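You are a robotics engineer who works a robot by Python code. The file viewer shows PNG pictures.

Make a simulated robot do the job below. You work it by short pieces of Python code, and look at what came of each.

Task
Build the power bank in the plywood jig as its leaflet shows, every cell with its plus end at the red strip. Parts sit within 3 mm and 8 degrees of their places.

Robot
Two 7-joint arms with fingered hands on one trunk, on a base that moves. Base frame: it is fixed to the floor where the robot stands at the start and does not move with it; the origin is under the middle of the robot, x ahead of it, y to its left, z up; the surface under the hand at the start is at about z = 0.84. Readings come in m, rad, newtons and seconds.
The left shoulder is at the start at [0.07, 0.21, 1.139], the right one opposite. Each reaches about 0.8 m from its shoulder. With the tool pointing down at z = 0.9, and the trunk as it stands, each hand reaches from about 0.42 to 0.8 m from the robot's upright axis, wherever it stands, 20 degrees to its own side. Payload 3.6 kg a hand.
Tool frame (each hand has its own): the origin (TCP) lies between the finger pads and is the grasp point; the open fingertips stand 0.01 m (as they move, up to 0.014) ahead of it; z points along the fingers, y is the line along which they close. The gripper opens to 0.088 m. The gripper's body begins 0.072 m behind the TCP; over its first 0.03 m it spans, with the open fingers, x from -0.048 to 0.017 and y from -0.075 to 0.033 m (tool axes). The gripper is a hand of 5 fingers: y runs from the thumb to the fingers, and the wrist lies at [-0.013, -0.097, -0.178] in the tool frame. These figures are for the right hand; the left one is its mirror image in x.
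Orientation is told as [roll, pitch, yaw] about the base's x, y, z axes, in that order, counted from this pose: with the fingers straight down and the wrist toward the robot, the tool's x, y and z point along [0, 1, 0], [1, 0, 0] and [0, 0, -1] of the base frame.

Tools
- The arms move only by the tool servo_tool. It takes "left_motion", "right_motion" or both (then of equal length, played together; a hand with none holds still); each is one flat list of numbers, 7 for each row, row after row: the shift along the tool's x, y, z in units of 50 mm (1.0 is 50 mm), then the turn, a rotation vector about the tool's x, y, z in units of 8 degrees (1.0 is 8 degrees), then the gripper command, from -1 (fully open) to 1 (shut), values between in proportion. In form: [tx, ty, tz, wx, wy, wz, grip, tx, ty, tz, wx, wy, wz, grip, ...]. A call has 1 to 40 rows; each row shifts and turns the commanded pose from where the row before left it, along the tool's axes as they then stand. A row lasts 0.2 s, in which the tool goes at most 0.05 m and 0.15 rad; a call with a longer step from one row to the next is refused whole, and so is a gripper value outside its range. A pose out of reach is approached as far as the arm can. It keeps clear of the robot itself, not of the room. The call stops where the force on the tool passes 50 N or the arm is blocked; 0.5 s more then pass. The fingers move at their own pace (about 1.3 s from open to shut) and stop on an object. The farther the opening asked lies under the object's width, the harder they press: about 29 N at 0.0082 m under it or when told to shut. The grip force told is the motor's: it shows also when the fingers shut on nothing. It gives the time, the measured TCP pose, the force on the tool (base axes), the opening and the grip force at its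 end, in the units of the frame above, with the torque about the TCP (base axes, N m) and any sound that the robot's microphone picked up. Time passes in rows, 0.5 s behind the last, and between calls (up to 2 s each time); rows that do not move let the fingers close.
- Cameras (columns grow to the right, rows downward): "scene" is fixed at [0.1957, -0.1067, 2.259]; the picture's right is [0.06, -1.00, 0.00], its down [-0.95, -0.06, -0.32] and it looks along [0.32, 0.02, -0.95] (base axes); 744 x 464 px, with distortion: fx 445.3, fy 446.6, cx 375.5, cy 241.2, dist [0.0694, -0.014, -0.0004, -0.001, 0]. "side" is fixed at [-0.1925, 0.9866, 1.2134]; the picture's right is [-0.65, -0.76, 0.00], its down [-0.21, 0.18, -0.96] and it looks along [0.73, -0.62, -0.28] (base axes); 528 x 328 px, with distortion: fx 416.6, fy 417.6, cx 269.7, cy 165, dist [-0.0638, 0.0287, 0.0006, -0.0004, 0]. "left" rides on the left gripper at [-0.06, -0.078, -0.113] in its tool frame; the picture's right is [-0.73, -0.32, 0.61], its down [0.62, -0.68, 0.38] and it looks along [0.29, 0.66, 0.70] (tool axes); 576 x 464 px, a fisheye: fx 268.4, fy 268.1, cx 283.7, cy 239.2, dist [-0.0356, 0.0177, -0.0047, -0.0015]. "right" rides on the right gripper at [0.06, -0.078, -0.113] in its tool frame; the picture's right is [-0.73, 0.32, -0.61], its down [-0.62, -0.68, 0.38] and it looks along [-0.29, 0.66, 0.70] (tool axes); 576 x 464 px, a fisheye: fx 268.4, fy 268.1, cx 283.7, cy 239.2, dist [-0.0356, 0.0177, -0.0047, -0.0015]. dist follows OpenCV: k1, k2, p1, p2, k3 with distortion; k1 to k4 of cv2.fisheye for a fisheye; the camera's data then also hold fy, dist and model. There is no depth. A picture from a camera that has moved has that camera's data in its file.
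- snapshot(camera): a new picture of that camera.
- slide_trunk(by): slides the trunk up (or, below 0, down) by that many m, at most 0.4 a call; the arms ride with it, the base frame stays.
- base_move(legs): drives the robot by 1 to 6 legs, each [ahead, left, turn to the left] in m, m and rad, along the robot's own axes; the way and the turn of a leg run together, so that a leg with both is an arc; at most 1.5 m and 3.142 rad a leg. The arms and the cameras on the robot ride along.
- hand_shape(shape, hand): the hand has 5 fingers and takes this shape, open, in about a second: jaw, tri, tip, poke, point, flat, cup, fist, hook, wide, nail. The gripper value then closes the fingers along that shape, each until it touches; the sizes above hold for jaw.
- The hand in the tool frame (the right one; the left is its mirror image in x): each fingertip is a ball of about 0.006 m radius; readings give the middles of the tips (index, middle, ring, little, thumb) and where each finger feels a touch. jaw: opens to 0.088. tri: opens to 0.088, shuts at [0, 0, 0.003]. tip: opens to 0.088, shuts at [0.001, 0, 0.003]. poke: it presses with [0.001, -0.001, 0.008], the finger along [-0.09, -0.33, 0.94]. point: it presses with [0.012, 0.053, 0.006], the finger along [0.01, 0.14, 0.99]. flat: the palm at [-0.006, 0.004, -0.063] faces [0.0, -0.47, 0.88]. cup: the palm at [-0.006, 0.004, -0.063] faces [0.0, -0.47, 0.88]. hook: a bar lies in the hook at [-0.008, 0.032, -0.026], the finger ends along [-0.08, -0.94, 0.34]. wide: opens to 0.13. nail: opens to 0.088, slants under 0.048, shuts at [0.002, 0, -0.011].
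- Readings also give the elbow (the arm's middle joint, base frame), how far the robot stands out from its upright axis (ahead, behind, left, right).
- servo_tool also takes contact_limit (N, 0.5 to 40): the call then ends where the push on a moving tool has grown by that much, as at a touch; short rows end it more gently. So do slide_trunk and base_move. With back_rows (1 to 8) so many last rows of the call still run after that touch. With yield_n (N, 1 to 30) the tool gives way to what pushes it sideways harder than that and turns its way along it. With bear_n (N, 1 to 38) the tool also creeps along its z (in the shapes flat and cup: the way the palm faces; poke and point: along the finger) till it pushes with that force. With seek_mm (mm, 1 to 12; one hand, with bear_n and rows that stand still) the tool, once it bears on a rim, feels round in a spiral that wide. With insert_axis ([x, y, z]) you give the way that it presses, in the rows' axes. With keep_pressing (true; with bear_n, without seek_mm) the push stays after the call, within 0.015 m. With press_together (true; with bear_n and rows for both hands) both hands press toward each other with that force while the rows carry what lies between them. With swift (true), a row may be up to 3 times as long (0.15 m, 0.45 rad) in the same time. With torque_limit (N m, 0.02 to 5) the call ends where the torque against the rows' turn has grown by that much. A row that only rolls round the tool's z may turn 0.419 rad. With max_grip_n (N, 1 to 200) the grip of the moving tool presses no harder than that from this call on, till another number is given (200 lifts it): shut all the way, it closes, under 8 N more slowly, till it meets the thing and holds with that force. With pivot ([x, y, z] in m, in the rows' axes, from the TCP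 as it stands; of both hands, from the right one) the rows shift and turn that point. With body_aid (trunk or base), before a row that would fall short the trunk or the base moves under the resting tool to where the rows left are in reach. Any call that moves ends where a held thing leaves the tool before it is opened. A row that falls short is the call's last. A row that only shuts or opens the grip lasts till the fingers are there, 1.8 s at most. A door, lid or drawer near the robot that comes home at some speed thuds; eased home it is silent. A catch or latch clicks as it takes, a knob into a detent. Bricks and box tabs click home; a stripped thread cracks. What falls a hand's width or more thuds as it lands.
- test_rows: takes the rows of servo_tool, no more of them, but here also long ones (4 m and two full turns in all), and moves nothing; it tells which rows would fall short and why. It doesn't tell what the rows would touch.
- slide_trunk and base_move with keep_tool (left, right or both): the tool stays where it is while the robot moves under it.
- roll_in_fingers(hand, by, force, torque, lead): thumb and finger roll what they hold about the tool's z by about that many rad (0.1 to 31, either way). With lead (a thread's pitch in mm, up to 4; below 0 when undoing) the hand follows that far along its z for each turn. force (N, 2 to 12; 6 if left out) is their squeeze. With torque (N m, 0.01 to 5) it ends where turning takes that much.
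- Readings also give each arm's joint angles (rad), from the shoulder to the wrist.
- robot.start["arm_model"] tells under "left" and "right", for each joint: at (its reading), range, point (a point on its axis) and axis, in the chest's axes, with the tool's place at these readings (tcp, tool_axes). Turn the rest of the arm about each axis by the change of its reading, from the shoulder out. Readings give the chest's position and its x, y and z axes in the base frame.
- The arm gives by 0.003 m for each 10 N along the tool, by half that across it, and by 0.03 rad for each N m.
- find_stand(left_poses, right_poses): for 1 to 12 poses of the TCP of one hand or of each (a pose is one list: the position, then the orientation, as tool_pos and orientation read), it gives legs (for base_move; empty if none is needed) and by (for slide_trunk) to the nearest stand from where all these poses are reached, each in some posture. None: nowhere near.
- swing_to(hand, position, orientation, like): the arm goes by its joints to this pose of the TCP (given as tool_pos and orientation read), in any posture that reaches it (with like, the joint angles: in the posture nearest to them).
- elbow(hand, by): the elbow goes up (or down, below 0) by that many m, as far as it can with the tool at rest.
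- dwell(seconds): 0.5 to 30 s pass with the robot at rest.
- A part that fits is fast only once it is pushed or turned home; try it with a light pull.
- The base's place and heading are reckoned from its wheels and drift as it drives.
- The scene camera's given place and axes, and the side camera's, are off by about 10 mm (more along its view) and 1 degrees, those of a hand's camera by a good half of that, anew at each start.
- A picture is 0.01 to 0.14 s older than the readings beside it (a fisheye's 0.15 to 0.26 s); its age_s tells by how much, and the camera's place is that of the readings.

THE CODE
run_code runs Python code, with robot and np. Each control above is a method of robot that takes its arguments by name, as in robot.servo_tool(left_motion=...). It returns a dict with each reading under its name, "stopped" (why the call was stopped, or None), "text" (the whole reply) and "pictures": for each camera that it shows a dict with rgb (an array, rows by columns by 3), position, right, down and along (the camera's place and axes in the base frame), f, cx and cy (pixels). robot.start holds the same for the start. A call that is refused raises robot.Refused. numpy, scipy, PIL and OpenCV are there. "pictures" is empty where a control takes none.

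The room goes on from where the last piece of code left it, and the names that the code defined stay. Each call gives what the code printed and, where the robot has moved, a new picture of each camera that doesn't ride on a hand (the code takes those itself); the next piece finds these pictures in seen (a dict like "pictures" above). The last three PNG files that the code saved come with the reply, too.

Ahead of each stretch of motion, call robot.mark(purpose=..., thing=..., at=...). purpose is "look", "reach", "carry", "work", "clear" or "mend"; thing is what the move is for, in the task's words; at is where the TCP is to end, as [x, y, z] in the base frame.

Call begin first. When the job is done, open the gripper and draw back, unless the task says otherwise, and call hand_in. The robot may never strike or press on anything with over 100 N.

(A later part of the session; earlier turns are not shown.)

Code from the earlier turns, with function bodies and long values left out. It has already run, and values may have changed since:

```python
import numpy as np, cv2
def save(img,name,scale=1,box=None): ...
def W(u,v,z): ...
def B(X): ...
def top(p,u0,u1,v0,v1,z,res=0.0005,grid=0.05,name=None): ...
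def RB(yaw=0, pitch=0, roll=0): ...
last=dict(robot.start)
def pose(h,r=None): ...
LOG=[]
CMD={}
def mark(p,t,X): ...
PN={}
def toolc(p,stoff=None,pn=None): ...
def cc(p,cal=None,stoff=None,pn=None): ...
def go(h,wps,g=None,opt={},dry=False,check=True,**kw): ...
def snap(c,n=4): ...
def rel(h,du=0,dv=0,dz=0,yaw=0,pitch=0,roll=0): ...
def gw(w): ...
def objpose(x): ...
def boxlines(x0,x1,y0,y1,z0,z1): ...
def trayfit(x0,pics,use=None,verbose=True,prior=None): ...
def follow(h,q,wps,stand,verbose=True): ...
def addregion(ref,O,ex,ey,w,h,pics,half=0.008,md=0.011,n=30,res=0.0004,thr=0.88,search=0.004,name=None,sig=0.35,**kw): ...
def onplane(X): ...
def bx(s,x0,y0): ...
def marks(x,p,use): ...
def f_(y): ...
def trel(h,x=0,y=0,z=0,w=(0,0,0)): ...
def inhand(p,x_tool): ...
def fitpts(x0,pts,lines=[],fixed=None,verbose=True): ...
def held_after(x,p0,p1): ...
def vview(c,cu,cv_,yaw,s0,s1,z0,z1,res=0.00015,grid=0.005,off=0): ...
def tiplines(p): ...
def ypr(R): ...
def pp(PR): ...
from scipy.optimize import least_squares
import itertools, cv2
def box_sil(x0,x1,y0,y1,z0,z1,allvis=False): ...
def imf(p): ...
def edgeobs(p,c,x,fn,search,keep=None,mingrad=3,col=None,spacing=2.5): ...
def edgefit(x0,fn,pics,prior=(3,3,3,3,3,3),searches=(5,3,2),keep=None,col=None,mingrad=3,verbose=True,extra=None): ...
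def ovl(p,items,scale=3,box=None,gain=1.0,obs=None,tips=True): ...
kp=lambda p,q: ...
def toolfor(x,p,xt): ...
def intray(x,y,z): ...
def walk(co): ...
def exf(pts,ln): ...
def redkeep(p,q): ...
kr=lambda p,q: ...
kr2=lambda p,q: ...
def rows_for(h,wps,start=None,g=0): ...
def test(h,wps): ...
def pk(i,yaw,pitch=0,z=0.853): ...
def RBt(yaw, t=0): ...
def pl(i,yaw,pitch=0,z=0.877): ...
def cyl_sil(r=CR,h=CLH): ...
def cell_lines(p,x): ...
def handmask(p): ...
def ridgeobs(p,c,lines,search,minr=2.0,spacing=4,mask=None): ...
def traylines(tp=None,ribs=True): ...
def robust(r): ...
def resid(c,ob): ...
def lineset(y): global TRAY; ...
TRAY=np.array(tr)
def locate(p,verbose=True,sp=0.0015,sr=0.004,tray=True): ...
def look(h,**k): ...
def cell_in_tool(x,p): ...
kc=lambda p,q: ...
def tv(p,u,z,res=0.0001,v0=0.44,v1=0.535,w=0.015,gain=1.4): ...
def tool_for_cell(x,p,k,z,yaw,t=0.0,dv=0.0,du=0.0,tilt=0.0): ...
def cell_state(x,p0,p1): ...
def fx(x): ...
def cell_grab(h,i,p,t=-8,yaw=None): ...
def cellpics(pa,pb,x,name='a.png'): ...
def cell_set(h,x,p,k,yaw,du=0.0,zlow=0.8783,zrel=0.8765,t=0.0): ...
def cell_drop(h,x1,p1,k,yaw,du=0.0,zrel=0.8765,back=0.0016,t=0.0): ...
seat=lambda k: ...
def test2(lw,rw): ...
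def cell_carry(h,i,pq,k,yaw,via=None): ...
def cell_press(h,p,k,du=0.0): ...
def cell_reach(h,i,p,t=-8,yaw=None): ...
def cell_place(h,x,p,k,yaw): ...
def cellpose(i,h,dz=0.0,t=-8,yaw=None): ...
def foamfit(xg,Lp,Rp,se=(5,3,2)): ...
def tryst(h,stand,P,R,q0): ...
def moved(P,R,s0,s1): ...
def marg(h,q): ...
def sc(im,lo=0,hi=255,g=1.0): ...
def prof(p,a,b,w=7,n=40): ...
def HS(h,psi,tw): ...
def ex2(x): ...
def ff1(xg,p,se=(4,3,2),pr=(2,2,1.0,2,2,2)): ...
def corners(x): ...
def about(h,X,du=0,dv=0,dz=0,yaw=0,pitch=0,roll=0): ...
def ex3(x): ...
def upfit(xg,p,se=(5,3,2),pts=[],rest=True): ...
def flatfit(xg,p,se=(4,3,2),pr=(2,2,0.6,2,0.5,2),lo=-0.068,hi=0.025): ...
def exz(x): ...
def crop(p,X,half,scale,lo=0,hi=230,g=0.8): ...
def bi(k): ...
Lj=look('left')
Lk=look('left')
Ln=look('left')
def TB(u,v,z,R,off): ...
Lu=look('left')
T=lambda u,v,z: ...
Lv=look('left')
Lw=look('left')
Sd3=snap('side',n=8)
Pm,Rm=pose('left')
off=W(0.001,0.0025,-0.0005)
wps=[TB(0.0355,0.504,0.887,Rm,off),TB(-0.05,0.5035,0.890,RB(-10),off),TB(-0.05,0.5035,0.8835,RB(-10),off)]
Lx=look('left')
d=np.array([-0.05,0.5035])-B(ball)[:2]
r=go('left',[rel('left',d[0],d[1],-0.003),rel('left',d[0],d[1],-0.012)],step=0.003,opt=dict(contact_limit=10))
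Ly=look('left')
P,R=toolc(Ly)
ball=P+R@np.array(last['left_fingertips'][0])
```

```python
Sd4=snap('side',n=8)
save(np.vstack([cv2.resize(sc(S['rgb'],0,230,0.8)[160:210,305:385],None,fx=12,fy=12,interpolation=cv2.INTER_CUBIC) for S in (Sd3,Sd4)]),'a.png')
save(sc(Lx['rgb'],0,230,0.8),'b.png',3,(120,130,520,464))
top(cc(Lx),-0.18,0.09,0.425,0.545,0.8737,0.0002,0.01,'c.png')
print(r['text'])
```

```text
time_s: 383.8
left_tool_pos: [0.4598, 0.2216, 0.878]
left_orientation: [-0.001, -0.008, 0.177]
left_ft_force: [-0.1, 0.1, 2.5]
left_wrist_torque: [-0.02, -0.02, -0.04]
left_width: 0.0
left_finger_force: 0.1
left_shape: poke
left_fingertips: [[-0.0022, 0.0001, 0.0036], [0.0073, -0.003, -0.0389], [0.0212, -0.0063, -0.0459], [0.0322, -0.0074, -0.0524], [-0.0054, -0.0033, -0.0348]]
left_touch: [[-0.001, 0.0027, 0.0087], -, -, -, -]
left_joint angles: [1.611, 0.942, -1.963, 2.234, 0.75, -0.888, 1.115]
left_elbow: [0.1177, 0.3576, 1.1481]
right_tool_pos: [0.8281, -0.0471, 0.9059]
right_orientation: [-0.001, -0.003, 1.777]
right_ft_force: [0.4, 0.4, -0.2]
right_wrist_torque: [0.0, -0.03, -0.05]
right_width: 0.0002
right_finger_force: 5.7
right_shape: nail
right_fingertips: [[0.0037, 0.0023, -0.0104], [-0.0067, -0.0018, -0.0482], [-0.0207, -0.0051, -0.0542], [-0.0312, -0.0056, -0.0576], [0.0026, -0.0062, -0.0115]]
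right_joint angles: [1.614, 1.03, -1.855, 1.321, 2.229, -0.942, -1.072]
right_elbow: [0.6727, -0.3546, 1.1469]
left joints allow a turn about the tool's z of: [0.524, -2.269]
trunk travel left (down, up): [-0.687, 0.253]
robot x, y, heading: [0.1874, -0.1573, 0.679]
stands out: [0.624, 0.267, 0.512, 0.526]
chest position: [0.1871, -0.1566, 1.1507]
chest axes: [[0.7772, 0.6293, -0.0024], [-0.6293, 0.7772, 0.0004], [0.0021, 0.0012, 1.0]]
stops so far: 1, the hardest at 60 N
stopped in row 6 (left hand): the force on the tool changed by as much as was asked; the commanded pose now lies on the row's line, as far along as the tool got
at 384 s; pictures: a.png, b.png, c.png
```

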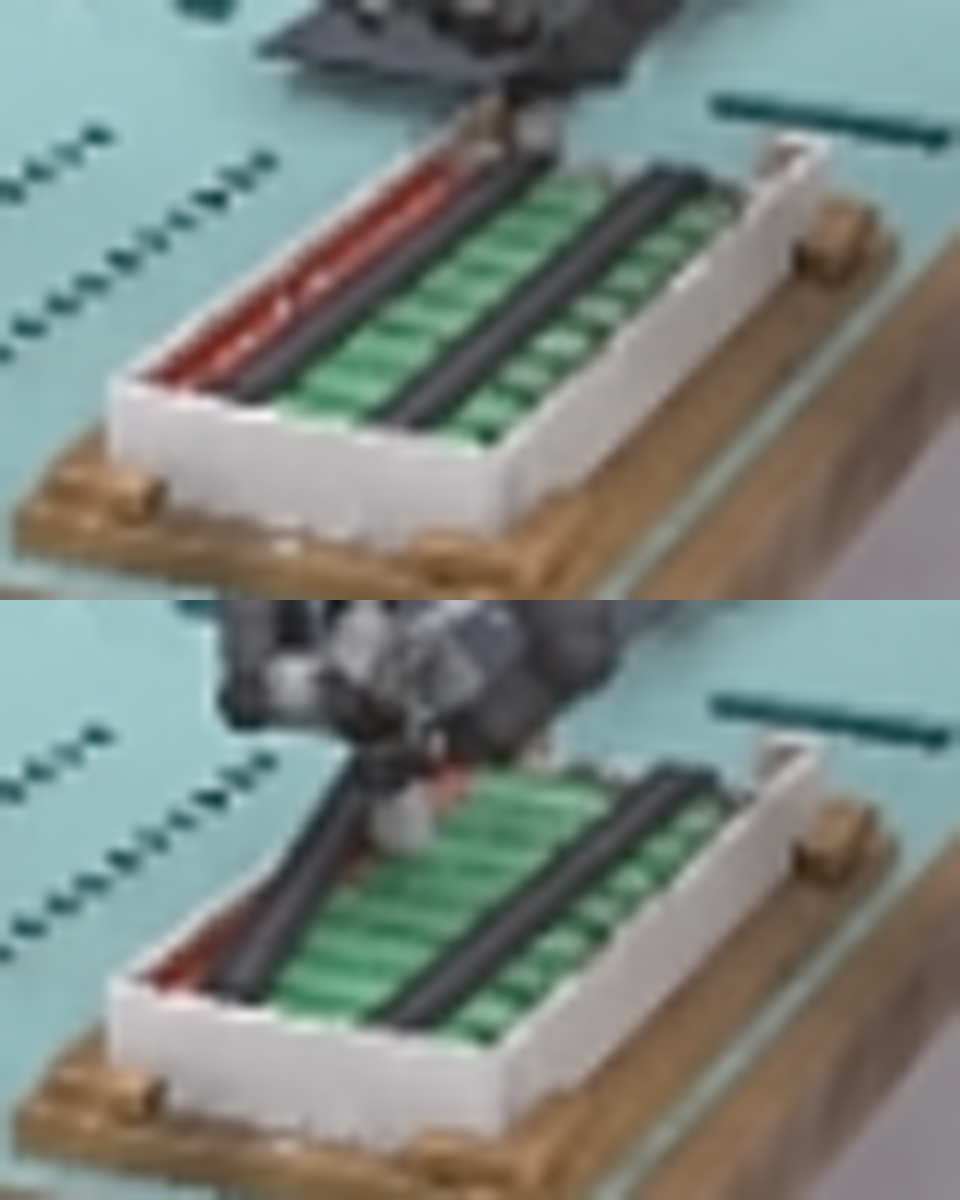

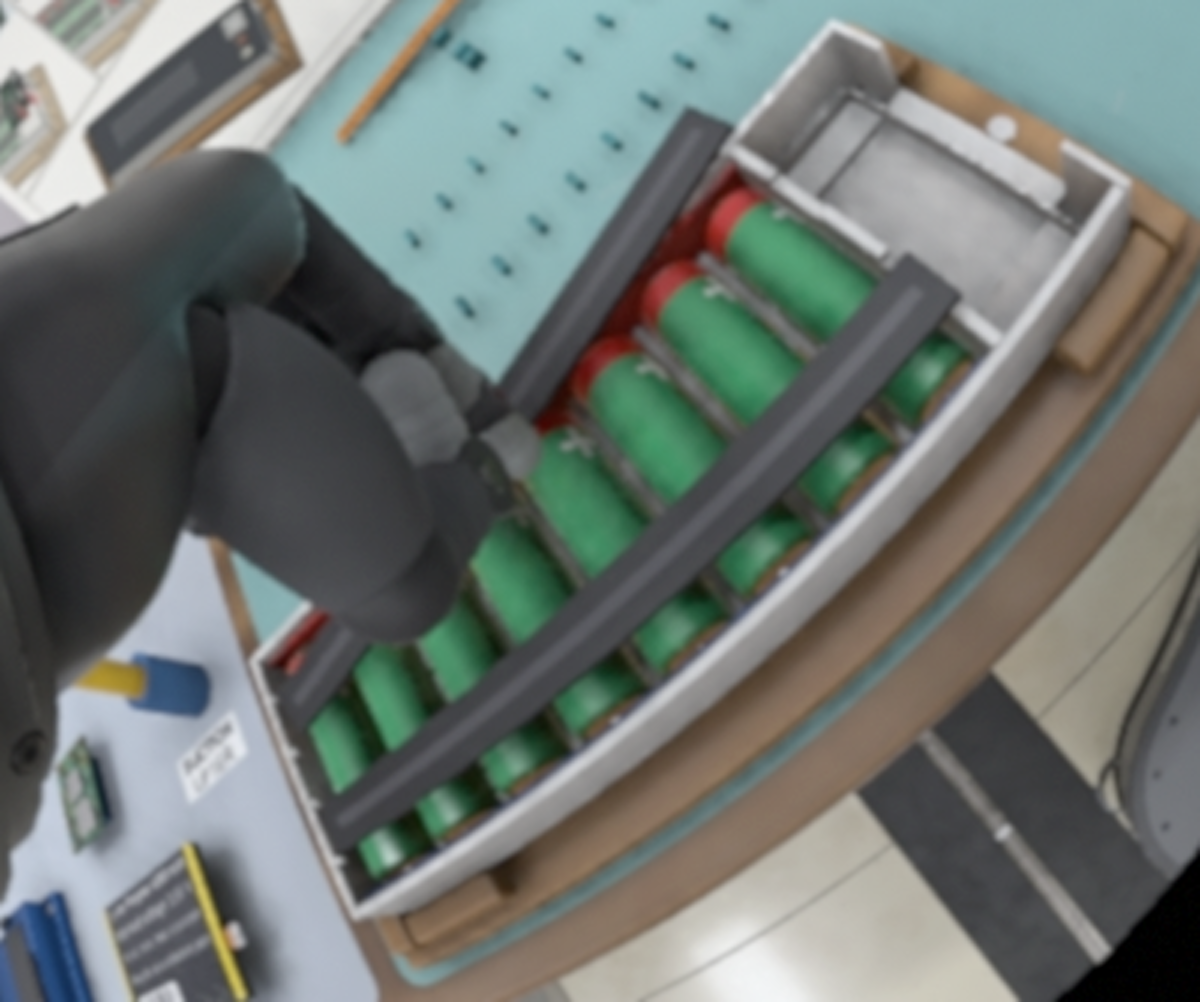

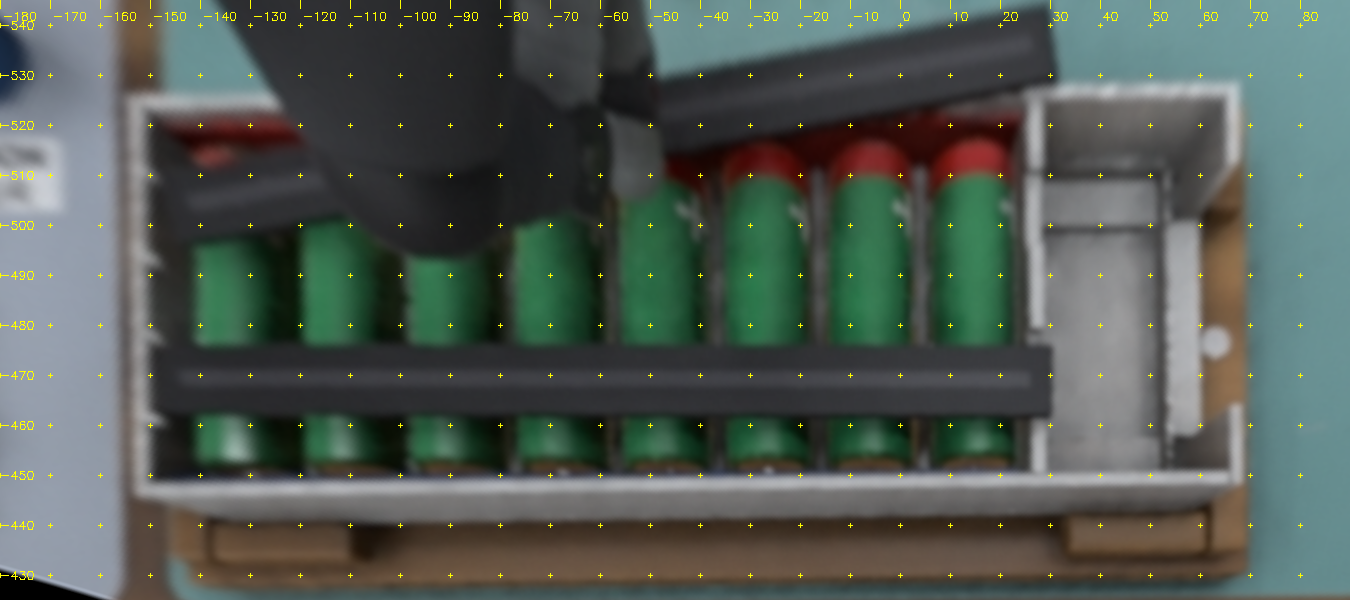

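```python
def trayfit(p):
    global TRAY
    keep=PN[p['id']].copy(); T0=TRAY.copy()
    locate(p,verbose=False,tray=False); c=cc(p); m=handmask(p)
    ob=ridgeobs(p,c,traylines(),3,mask=m,minr=3)
    O0,R0_=objpose(T0)
    out=None
    try:
        def f(y):
            x=T0+y*np.array([1e-3]*3+[1]*3); O,R=objpose(x); D=R@R0_.T
            # move the camera the opposite way
            c2=dict(c); 
            c2['position']=O0+D.T@(c['position']-O)
            for k in('right','down','along'): c2[k]=D.T@c[k]
            return np.r_[robust(resid(c2,ob)/0.4),y/np.array([3,3,3,1,1,1])]
        s=least_squares(f,np.zeros(6)); out=s.x; print(p['id'],np.round(s.x,2),'sd',np.round(np.sqrt(np.diag(np.linalg.inv(s.jac.T@s.jac))),2),len(ob))
    finally: PN[p['id']]=keep
    return out
for p in (Lj,Lk,Ln,Lu,Lw,Lx,Ly): trayfit(p)
d=(Sd4['rgb'].astype(float)-Sd3['rgb'])
save(np.clip(128+3*d,0,255).astype(np.uint8),'a.png',12,(300,155,390,215))
```

```text
267 [ 0.04 -0.43  0.66 -0.76  0.18  0.02] sd [0.06 0.1  0.15 0.16 0.06 0.04] 136
269 [ 0.04 -0.34  0.49 -0.68  0.15  0.  ] sd [0.06 0.1  0.14 0.14 0.07 0.03] 144
272 [ 0.01 -0.35  0.51 -0.64  0.13 -0.  ] sd [0.06 0.1  0.13 0.13 0.06 0.03] 147
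281 [ 0.15 -0.42  0.11 -0.5  -0.13 -0.08] sd [0.16 0.38 0.44 0.3  0.21 0.12] 87
285 [-0.44 -0.23  0.11 -0.4  -0.18 -0.17] sd [0.14 0.34 0.38 0.27 0.17 0.1 ] 94
287 [-0.24  0.2  -0.06 -0.33  0.13  0.06] sd [0.07 0.1  0.1  0.13 0.08 0.04] 148
288 [-0.38  0.28 -0.18 -0.27  0.1   0.01] sd [0.06 0.09 0.09 0.11 0.07 0.04] 156
at 384 s; pictures: a.png
```

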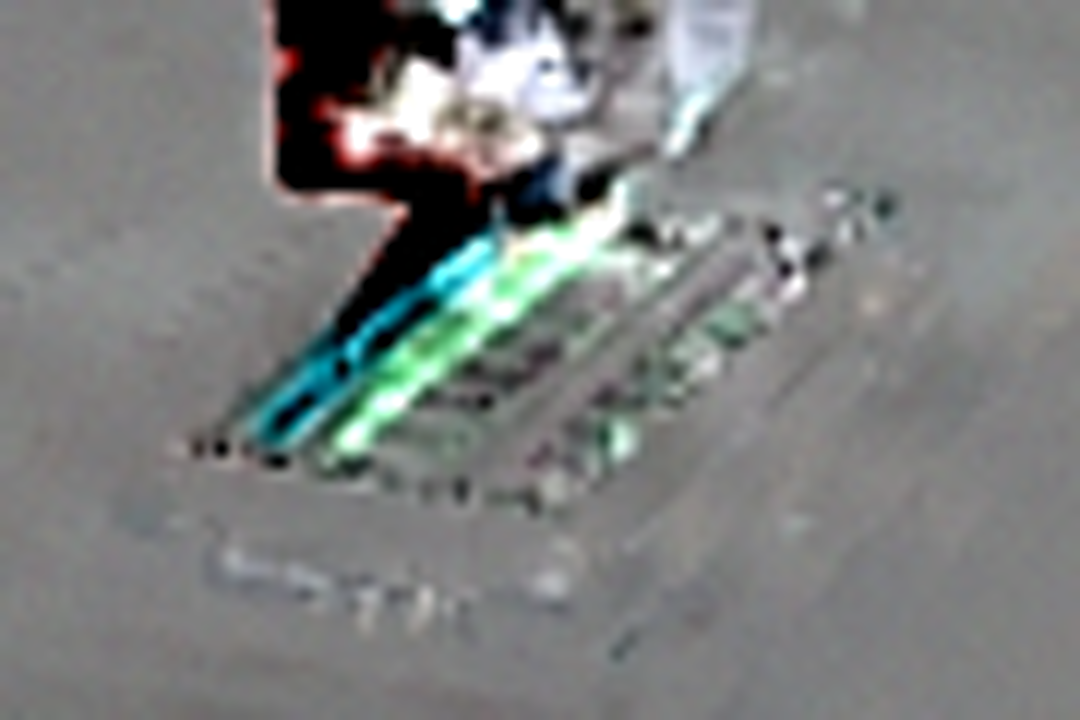

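```python
import itertools
cand=[(p['id'],np.round(B(cc(p)['position'])*1000)) for p in LOG[150:] if p.get('cam')=='left' and p['id'] in PN and np.linalg.norm(cc(p)['position']-cc(Lx)['position'])<0.03]
print(cand, np.round(B(cc(Lx)['position'])*1000))
a=top(cc(Lx),-0.16,0.075,0.44,0.535,0.868,0.00018,0.01); b_=top(cc(Ln),-0.16,0.075,0.44,0.535,0.868,0.00018,0.01)
save(sc(np.vstack([a,b_]),0,220,0.75),'a.png')
```

```text
[(190, array([ -18.,  422., 1010.])), (192, array([ -25.,  419., 1001.])), (194, array([-25., 420., 994.])), (196, array([ -23.,  416., 1001.])), (197, array([-22., 414., 995.])), (199, array([   0.,  417., 1014.])), (200, array([   1.,  415., 1001.])), (215, array([  11.,  418., 1002.])), (217, array([ 11., 418., 986.])), (218, array([ 11., 418., 997.])), (219, array([ 11., 418., 997.])), (233, array([ 21., 404., 999.])), (245, array([  7., 395., 995.])), (246, array([  7., 394., 992.])), (247, array([  2., 390., 993.])), (248, array([ -3., 390., 999.])), (250, array([ -13.,  388., 1004.])), (252, array([ -13.,  388., 1000.])), (254, array([   3.,  389., 1016.])), (287, array([  -6.,  408., 1006.])), (288, array([ -5., 409., 999.]))] [  -6.  408. 1006.]
at 384 s; pictures: a.png
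```

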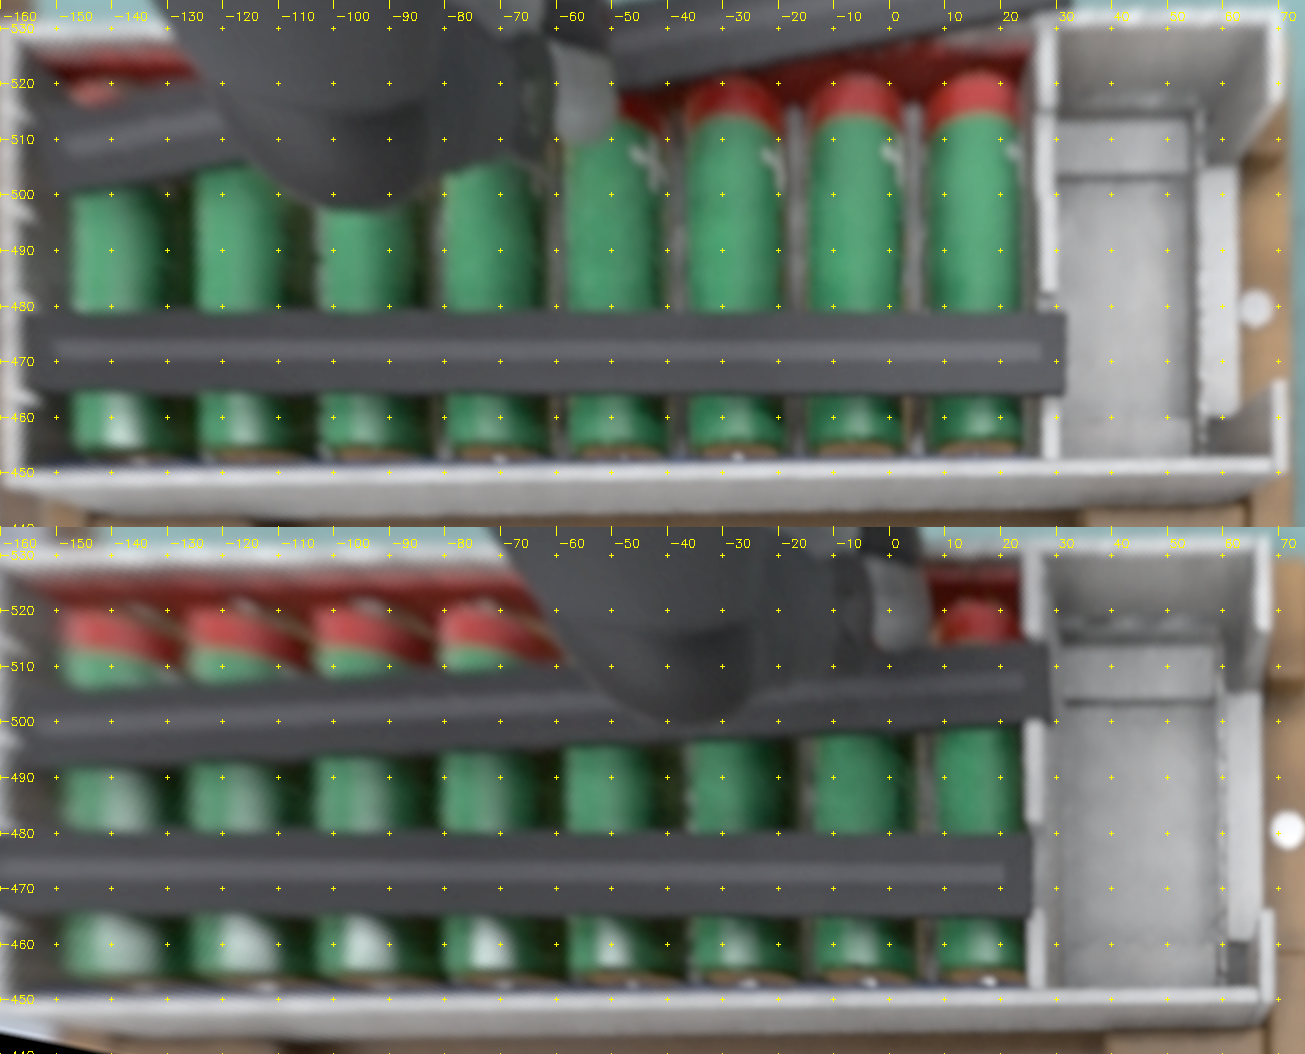

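```python
Pc,Rc=toolc(Ly); Pm,Rm=pose('left'); CMD['left']=(Pm,Rm); off=W(0.001,0.0025,-0.0005)
BALL=np.array([-0.0022,0.0001,0.003])
mark('mend','the tray',W(0.043,0.488,0.863))
r=go('left',[rel('left',0,-0.002,0.016)],step=0.008)
r=go('left',[TB(0.043,0.486,0.893,RB(-10),off),TB(0.043,0.486,0.868,RB(-10),off)],step=0.018,blend=0.004)
r=go('left',[rel('left',0,0,-0.016)],step=0.003,opt=dict(contact_limit=12))
Lz=look('left')
P,R=toolc(Lz); ball=P+R@np.array(last['left_fingertips'][0]); print(last['left_fingertips'][0],np.round(B(ball)*1000,1))
top(cc(Lz),-0.1,0.08,0.44,0.545,0.8737,0.00015,0.01,'a.png')
Sd5=snap('side',n=8)
save(np.hstack([cv2.resize(np.clip(128+3*(Sd5['rgb'].astype(float)-S['rgb']),0,255).astype(np.uint8)[155:215,300:390],None,fx=8,fy=8,interpolation=cv2.INTER_CUBIC) for S in (Sd3,Sd4)]),'b.png')
```

```text
left uvz [-49.8 504.  893.5] rpy [-0.1 -0.3 -9.9] F [-0.5  0.2 -0.3] w 0.0 gf 0.1 q [1.646, 0.958, -1.948, 2.264, 0.801, -0.911, 1.096]
{'time_s': 385.0, "left joints allow a turn about the tool's z of": [0.524, -2.269], 'stops so far': '1, the hardest at 60 N'} {}
  err mm [ 1.2 -1.8 -0.5] deg [-0.11  0.02 -0.  ]
left uvz [ 42.2 488.1 871.2] rpy [ 0.   0.3 -9.9] F [0.9 1.1 0.6] w 0.0 gf 0.1 q [1.517, 0.686, -1.899, 2.327, 0.632, -1.154, 1.395]
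{'time_s': 387.8, "left joints allow a turn about the tool's z of": [0.698, -2.269], 'stops so far': '1, the hardest at 60 N'} {}
  err mm [ 0.4 -0.7  0.7] deg [-0.34  0.06  0.14]
STOPPED stopped in row 7 (left hand): the force on the tool changed by as much as was asked; the commanded pose now lies on the row's line, as far along as the tool got
left uvz [ 42.4 488.6 860.7] rpy [ 0.1 -0.1 -9.8] F [ 0.4 -0.3  1.5] w 0.0 gf 0.0 q [1.484, 0.681, -1.906, 2.311, 0.59, -1.148, 1.4]
{'time_s': 390.2, "left joints allow a turn about the tool's z of": [0.698, -2.094], 'heard': 'snap', 'stops so far': '1, the hardest at 60 N', 'stopped in row 7 (left hand)': "the force on the tool changed by as much as was asked; the commanded pose now lies on the row's line, as far along as the tool got"} {'left_touch': [[-0.004, 0.0022, 0.0083], None, None, None, None]}
  err mm [ 0.5 -0.2  6.2] deg [0.13 0.09 0.2 ]
left 290 pts 106 ridge 67 med 0.07 corr [ 0.2 -2.1 -0.4] [-0.03 -0.07  0.26] sd [0.2 0.1 0.2] tool [ 41.5 486.1 860.7] [-9.76 -0.11  0.05]
[-0.0022, -0.0012, 0.0022] [ 43.5 484.6 858.5]
at 390 s; pictures: scene, side, a.png, b.png
```

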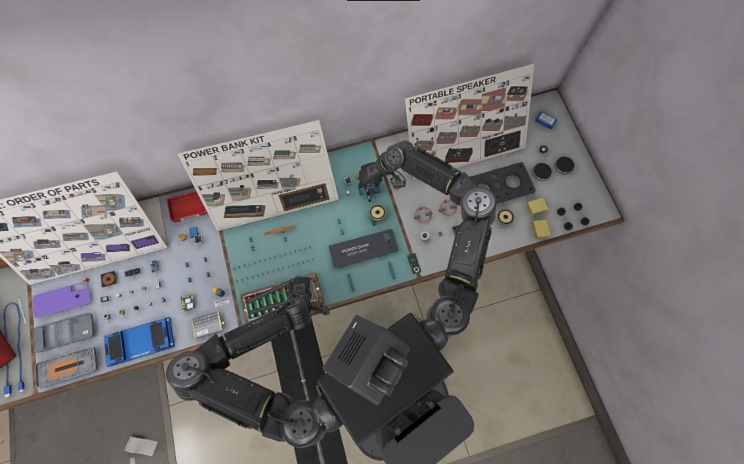

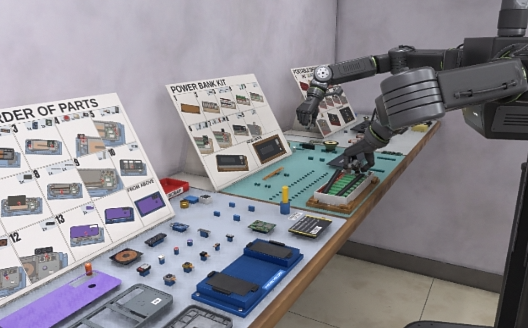

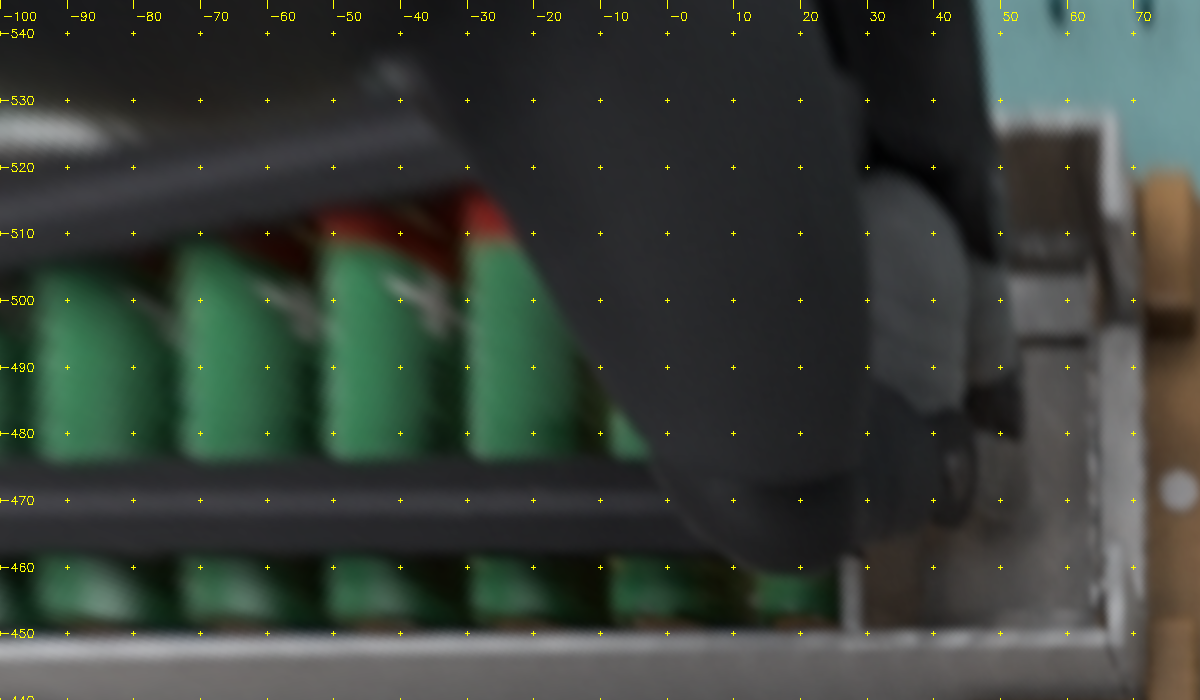

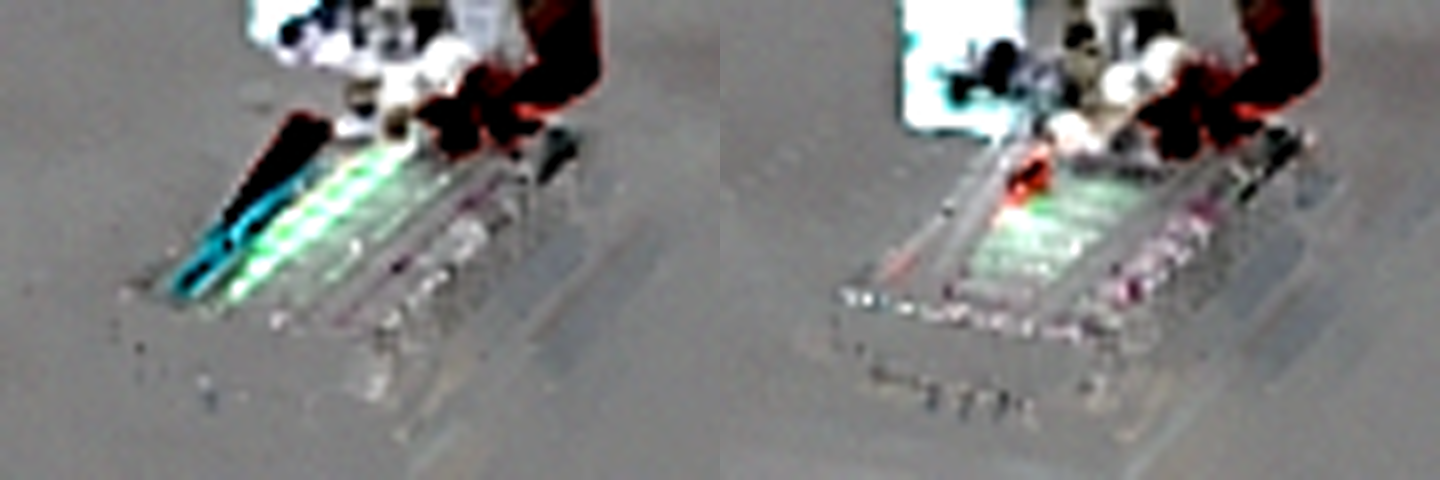

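```python
for p in (Lx,Ly): locate(p,tray=False,verbose=False)
FOAML=boxlines(-0.089,0.089,-0.0067,0.0067,0,0.002); FOAMF=box_sil(-0.089,0.089,-0.0067,0.0067,0,0.002)
xa=edgefit(np.array([-0.059,0.4695,0.8717,0,0,0]),FOAMF,[Lx,Ly,Lz],prior=(2,2,1.5,5,1,1),searches=(3,2,2)); corners(xa)
xb=edgefit(np.array([-0.060,0.519,0.8735,0,-1,9.8]),FOAMF,[Lx,Ly,Lz],prior=(2,2,1.5,5,1,1),searches=(3,2,2)); corners(xb)
save(ovl(Lx,[(objpose(xa),FOAML,(0,255,0)),(objpose(xb),FOAML,(0,255,0))],4,(180,140,500,440),1.3),'a.png')
save(sc(Lx['rgb'],0,230,0.8),'b.png',14,(400,195,460,255))
save(sc(Lx['rgb'],0,200,0.7),'c.png',10,(195,330,275,430))
```

```text
fit [-58.65 469.65 872.25  -2.25   1.15   0.57] sd [0.23 0.14 0.27 0.7  0.29 0.14] n [225, 234, 117] med 0.27
  end -1 [array([-147. ,  462.5,  875.3]), array([-147.2,  475.1,  874.8])]
  end 1 [array([ 29.9, 464.3, 871.7]), array([ 29.8, 476.9, 871.2])]
fit [-58.46 519.23 873.87  -1.    -1.12   9.72] sd [0.24 0.27 0.25 0.55 0.26 0.26] n [138, 149, 92] med 0.29
  end -1 [array([-144.6,  498.1,  873.3]), array([-146.8,  510.5,  873. ])]
  end 1 [array([ 29.8, 528. , 876.7]), array([ 27.7, 540.4, 876.5])]
at 390 s; pictures: a.png, b.png, c.png
```

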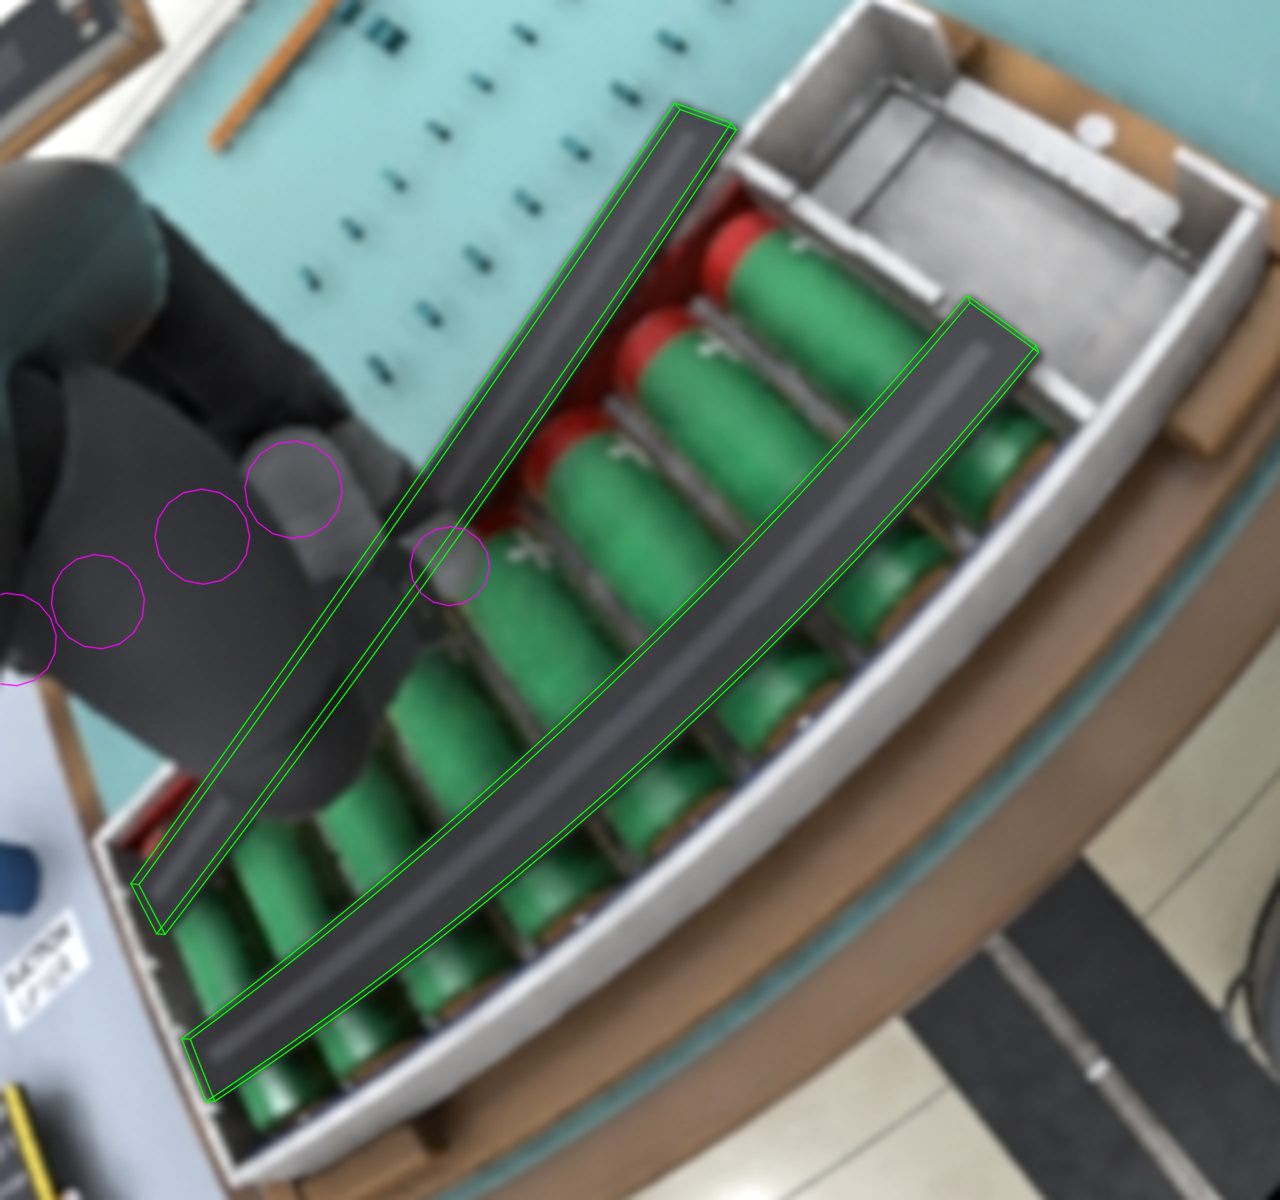

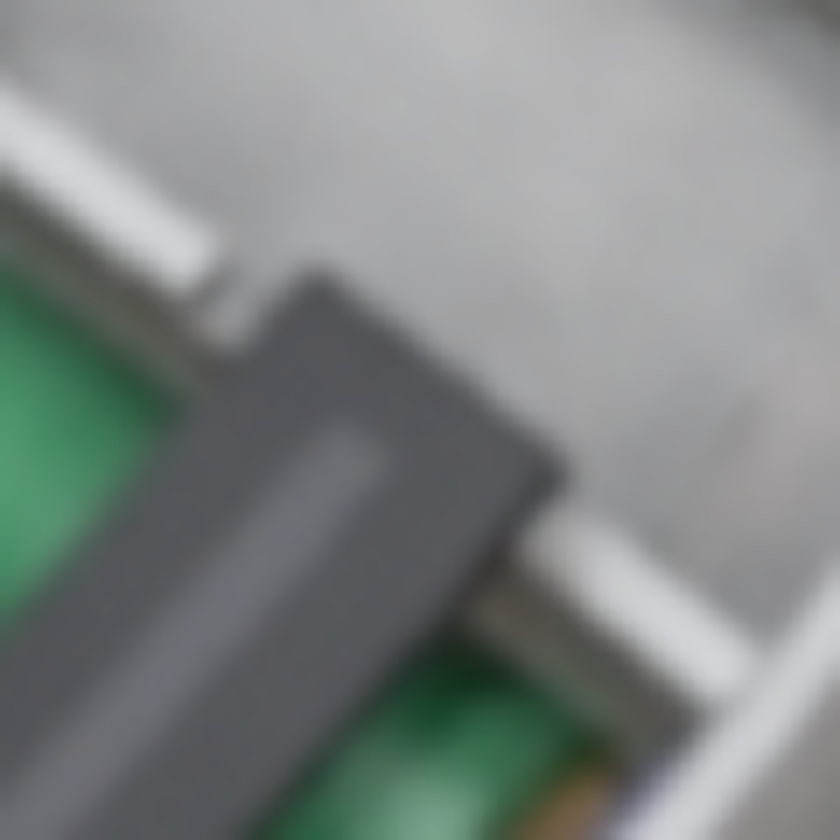

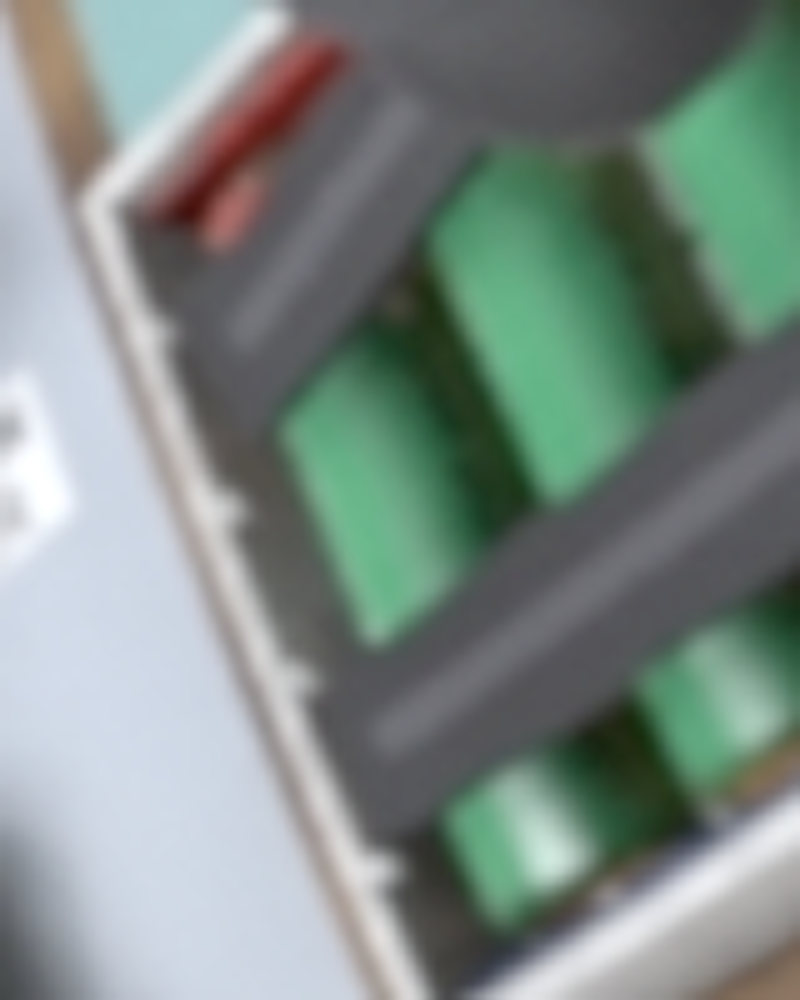

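```python
locate(Lz,verbose=False)
Pc,Rc=toolc(Lz); Pm,Rm=pose('left'); CMD['left']=(Pm,Rm)
ball=Pc+Rc@BALL
T=lambda u,v,z:(Pm+W(u,v,z)-ball,Rm)
mark('mend','first foam strip',W(0.032,0.471,0.878))
r=go('left',[T(0.042,0.482,0.870),T(0.038,0.4705,0.875)],step=0.008,blend=0.004)
La=look('left')
P,R=toolc(La); ball=P+R@np.array(last['left_fingertips'][0]); print(last['left_fingertips'][0],np.round(B(ball)*1000,1))
Pm,Rm=pose('left'); CMD['left']=(Pm,Rm)
r=go('left',[T(0.0328,0.4705,0.875)],step=0.002,opt=dict(contact_limit=2.5),hold=1)
Lb=look('left')
P,R=toolc(Lb); ball=P+R@np.array(last['left_fingertips'][0]); print(last['left_fingertips'][0],np.round(B(ball)*1000,1))
top(cc(Lb),-0.17,0.08,0.44,0.545,0.8737,0.0002,0.01,'a.png')
```

```text
left uvz [ 35.8 472.6 877.9] rpy [  0.1  -0.1 -10.2] F [-0.7  0.8 -0.5] w 0.0 gf 0.0 q [1.517, 0.733, -1.892, 2.388, 0.623, -1.173, 1.386]
{'time_s': 391.6, "left joints allow a turn about the tool's z of": [0.698, -2.094], 'stops so far': '1, the hardest at 60 N'} {}
  err mm [-0.9 -0.7 -0.1] deg [-0.01 -0.06 -0.4 ]
left 292 pts 110 ridge 73 med 0.07 corr [-1.1 -0.4 -0.4] [ 0.02 -0.07  0.26] sd [0.2 0.2 0.2] tool [ 35.7 471.2 877.3] [-10.2   -0.09   0.1 ]
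[-0.0023, 0.0006, 0.0018] [ 38.1 471.4 875.5]
left uvz [ 33.1 472.9 877.2] rpy [  0.1   0.  -10.2] F [1.3 0.5 0.2] w 0.0 gf 0.1 q [1.515, 0.754, -1.895, 2.393, 0.621, -1.161, 1.374]
{'time_s': 392.8, "left joints allow a turn about the tool's z of": [0.698, -2.094], 'stops so far': '1, the hardest at 60 N'} {'left_touch': [[0.0029, 0.0009, 0.0042], None, None, None, None]}
  err mm [ 2.6  1.2 -0.2] deg [-0.11  0.02  0.  ]
left 293 pts 112 ridge 73 med 0.07 corr [-0.6 -0.6 -0.2] [-0.01 -0.02  0.15] sd [0.2 0.2 0.2] tool [ 30.6 469.2 876.7] [-10.2   -0.03   0.1 ]
[-0.0019, 0.0005, 0.0026] [ 32.6 469.4 874.1]
at 393 s; pictures: scene, side, a.png
```

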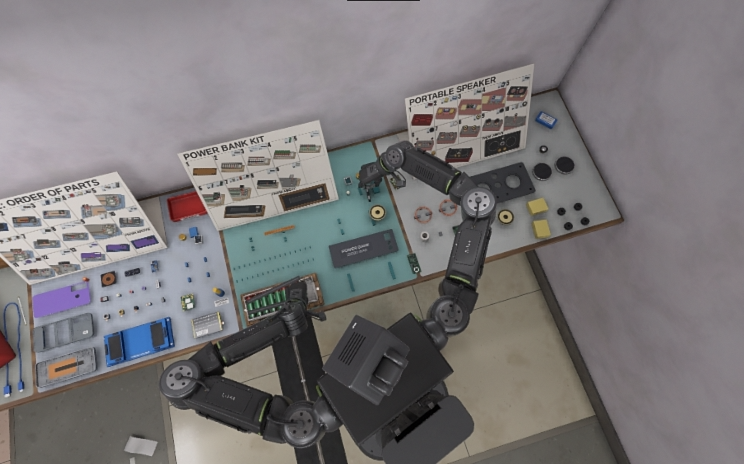

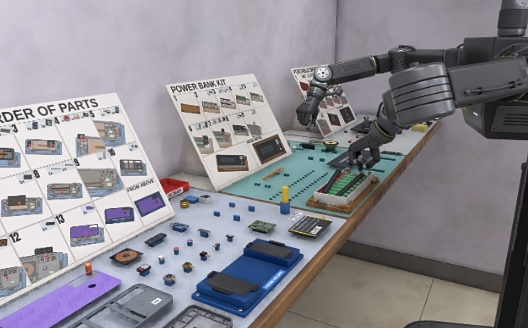

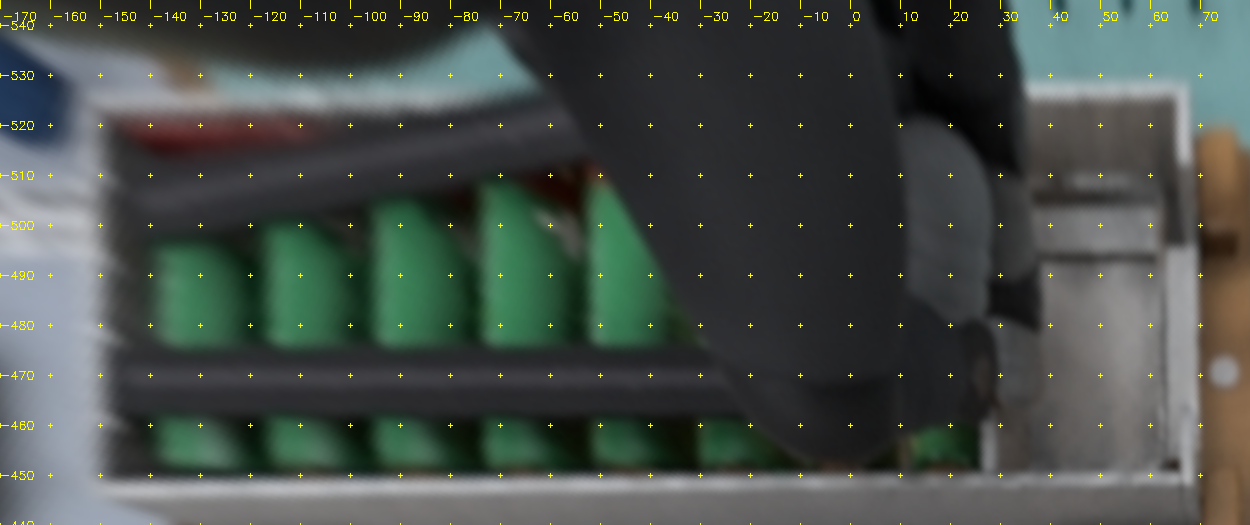

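```python
Pm,Rm=pose('left'); CMD['left']=(Pm,Rm)
r=go('left',[rel('left',0.004,0,0.001),rel('left',0.004,0,0.017)],step=0.006,blend=0.002)
off=W(0.001,0.0025,-0.0005)
mark('work','first foam strip',W(-0.052,0.472,0.882))
r=go('left',[TB(-0.05,0.4697,0.890,RB(-25),off),TB(-0.05,0.4697,0.8835,RB(-25),off)],step=0.02,blend=0.004,hold=1)
Lc=look('left')
P,R=toolc(Lc); ball=P+R@np.array(last['left_fingertips'][0]); print(last['left_fingertips'][0],np.round(B(ball)*1000,1))
top(cc(Lc),-0.17,0.08,0.44,0.545,0.8737,0.0002,0.01,'a.png')
```

```text
left uvz [ 35.5 471.5 894.1] rpy [  0.1   0.  -10.2] F [ 0.2 -0.7 -0.6] w 0.0 gf 0.1 q [1.548, 0.749, -1.862, 2.414, 0.679, -1.187, 1.37]
{'time_s': 394.3, "left joints allow a turn about the tool's z of": [0.873, -2.269], 'stops so far': '1, the hardest at 60 N'} {}
  err mm [-1.6 -1.4 -0.1] deg [0. 0. 0.]
left uvz [-52.6 470.4 885.8] rpy [  0.1   0.3 -25. ] F [-0.6 -0.6 -1.5] w 0.0 gf 0.3 q [1.648, 1.084, -1.96, 2.309, 0.969, -0.768, 0.693]
{'time_s': 396.2, "left joints allow a turn about the tool's z of": [3.316, -2.443], 'stops so far': '1, the hardest at 60 N'} {}
  err mm [-1.6 -2.7 -0.2] deg [-0.21  0.23 -0.04]
left 294 pts 117 ridge 118 med 0.09 corr [-1.2 -0.6 -0. ] [ 0.06 -0.    0.2 ] sd [0.1 0.1 0.1] tool [-53.8 469.2 886. ] [-24.95   0.31   0.17]
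[-0.0023, 0.0007, 0.0026] [-51.4 468.8 883.3]
at 396 s; pictures: scene, side, a.png
```

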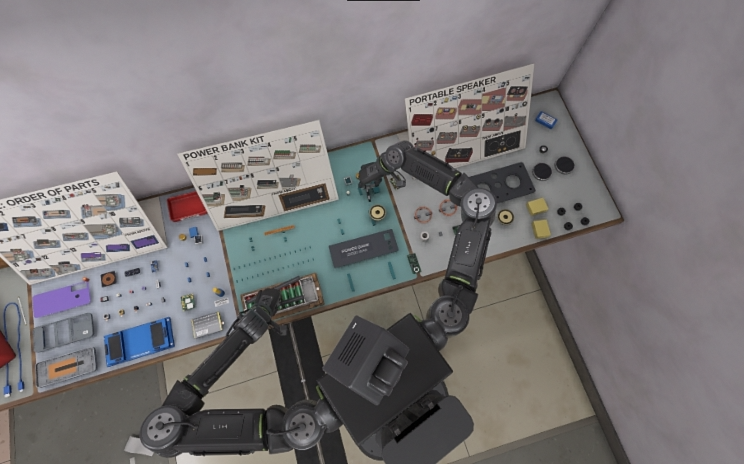

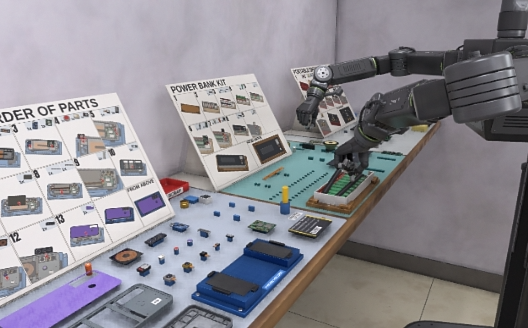

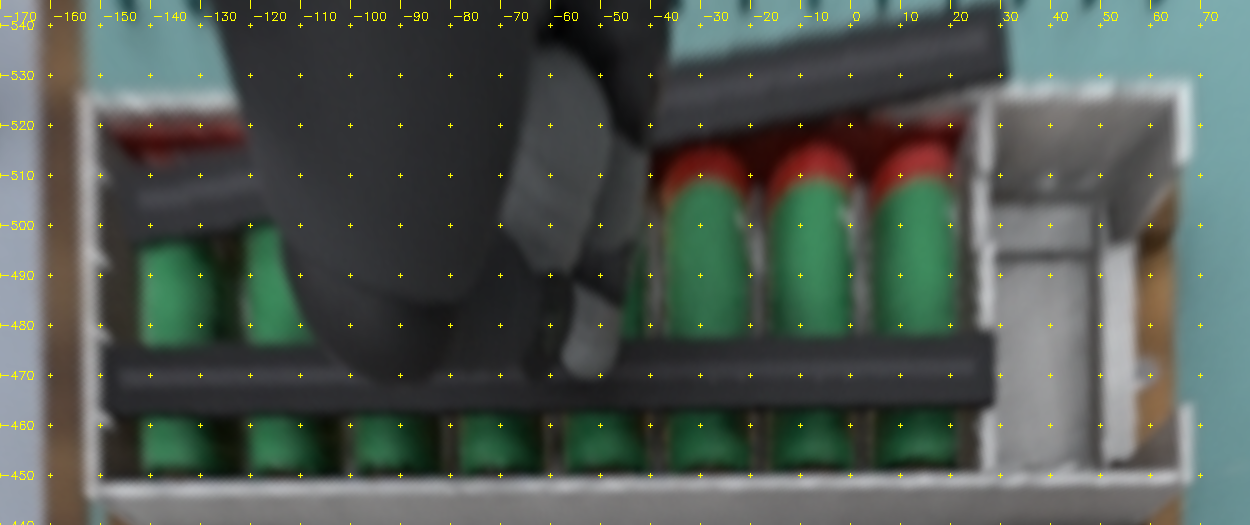

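```python
r=go('left',[rel('left',0.0008,0.0005,-0.002),rel('left',0.0008,0.0005,-0.011)],step=0.003,opt=dict(contact_limit=10))
Ld=look('left')
P,R=toolc(Ld); ball=P+R@np.array(last['left_fingertips'][0]); print(last['left_fingertips'][0],np.round(B(ball)*1000,1))
top(cc(Ld),-0.17,0.08,0.44,0.545,0.8737,0.0002,0.01,'a.png')
```

```text
STOPPED stopped in row 5 (left hand): the force on the tool changed by as much as was asked; the commanded pose now lies on the row's line, as far along as the tool got
left uvz [-52.3 473.2 884. ] rpy [  0.3   0.1 -25.1] F [-1.  -0.3  2.3] w 0.0 gf 0.1 q [1.634, 1.082, -1.955, 2.306, 0.951, -0.764, 0.698]
{'time_s': 397.7, "left joints allow a turn about the tool's z of": [3.316, -2.443], 'stops so far': '1, the hardest at 60 N', 'stopped in row 5 (left hand)': "the force on the tool changed by as much as was asked; the commanded pose now lies on the row's line, as far along as the tool got"} {'left_touch': [[-0.0044, 0.0028, 0.0084], None, None, None, None]}
  err mm [-2.1 -0.3  9. ] deg [ 0.07  0.28 -0.1 ]
left 295 pts 113 ridge 120 med 0.12 corr [-1.1 -0.2 -0.7] [ 0.22 -0.03  0.3 ] sd [0.1 0.1 0.1] tool [-53.4 470.5 882.8] [-24.9    0.11   0.23]
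[-0.0024, 0.0008, 0.003] [-50.9 470.2 879.8]
at 398 s; pictures: scene, side, a.png
```

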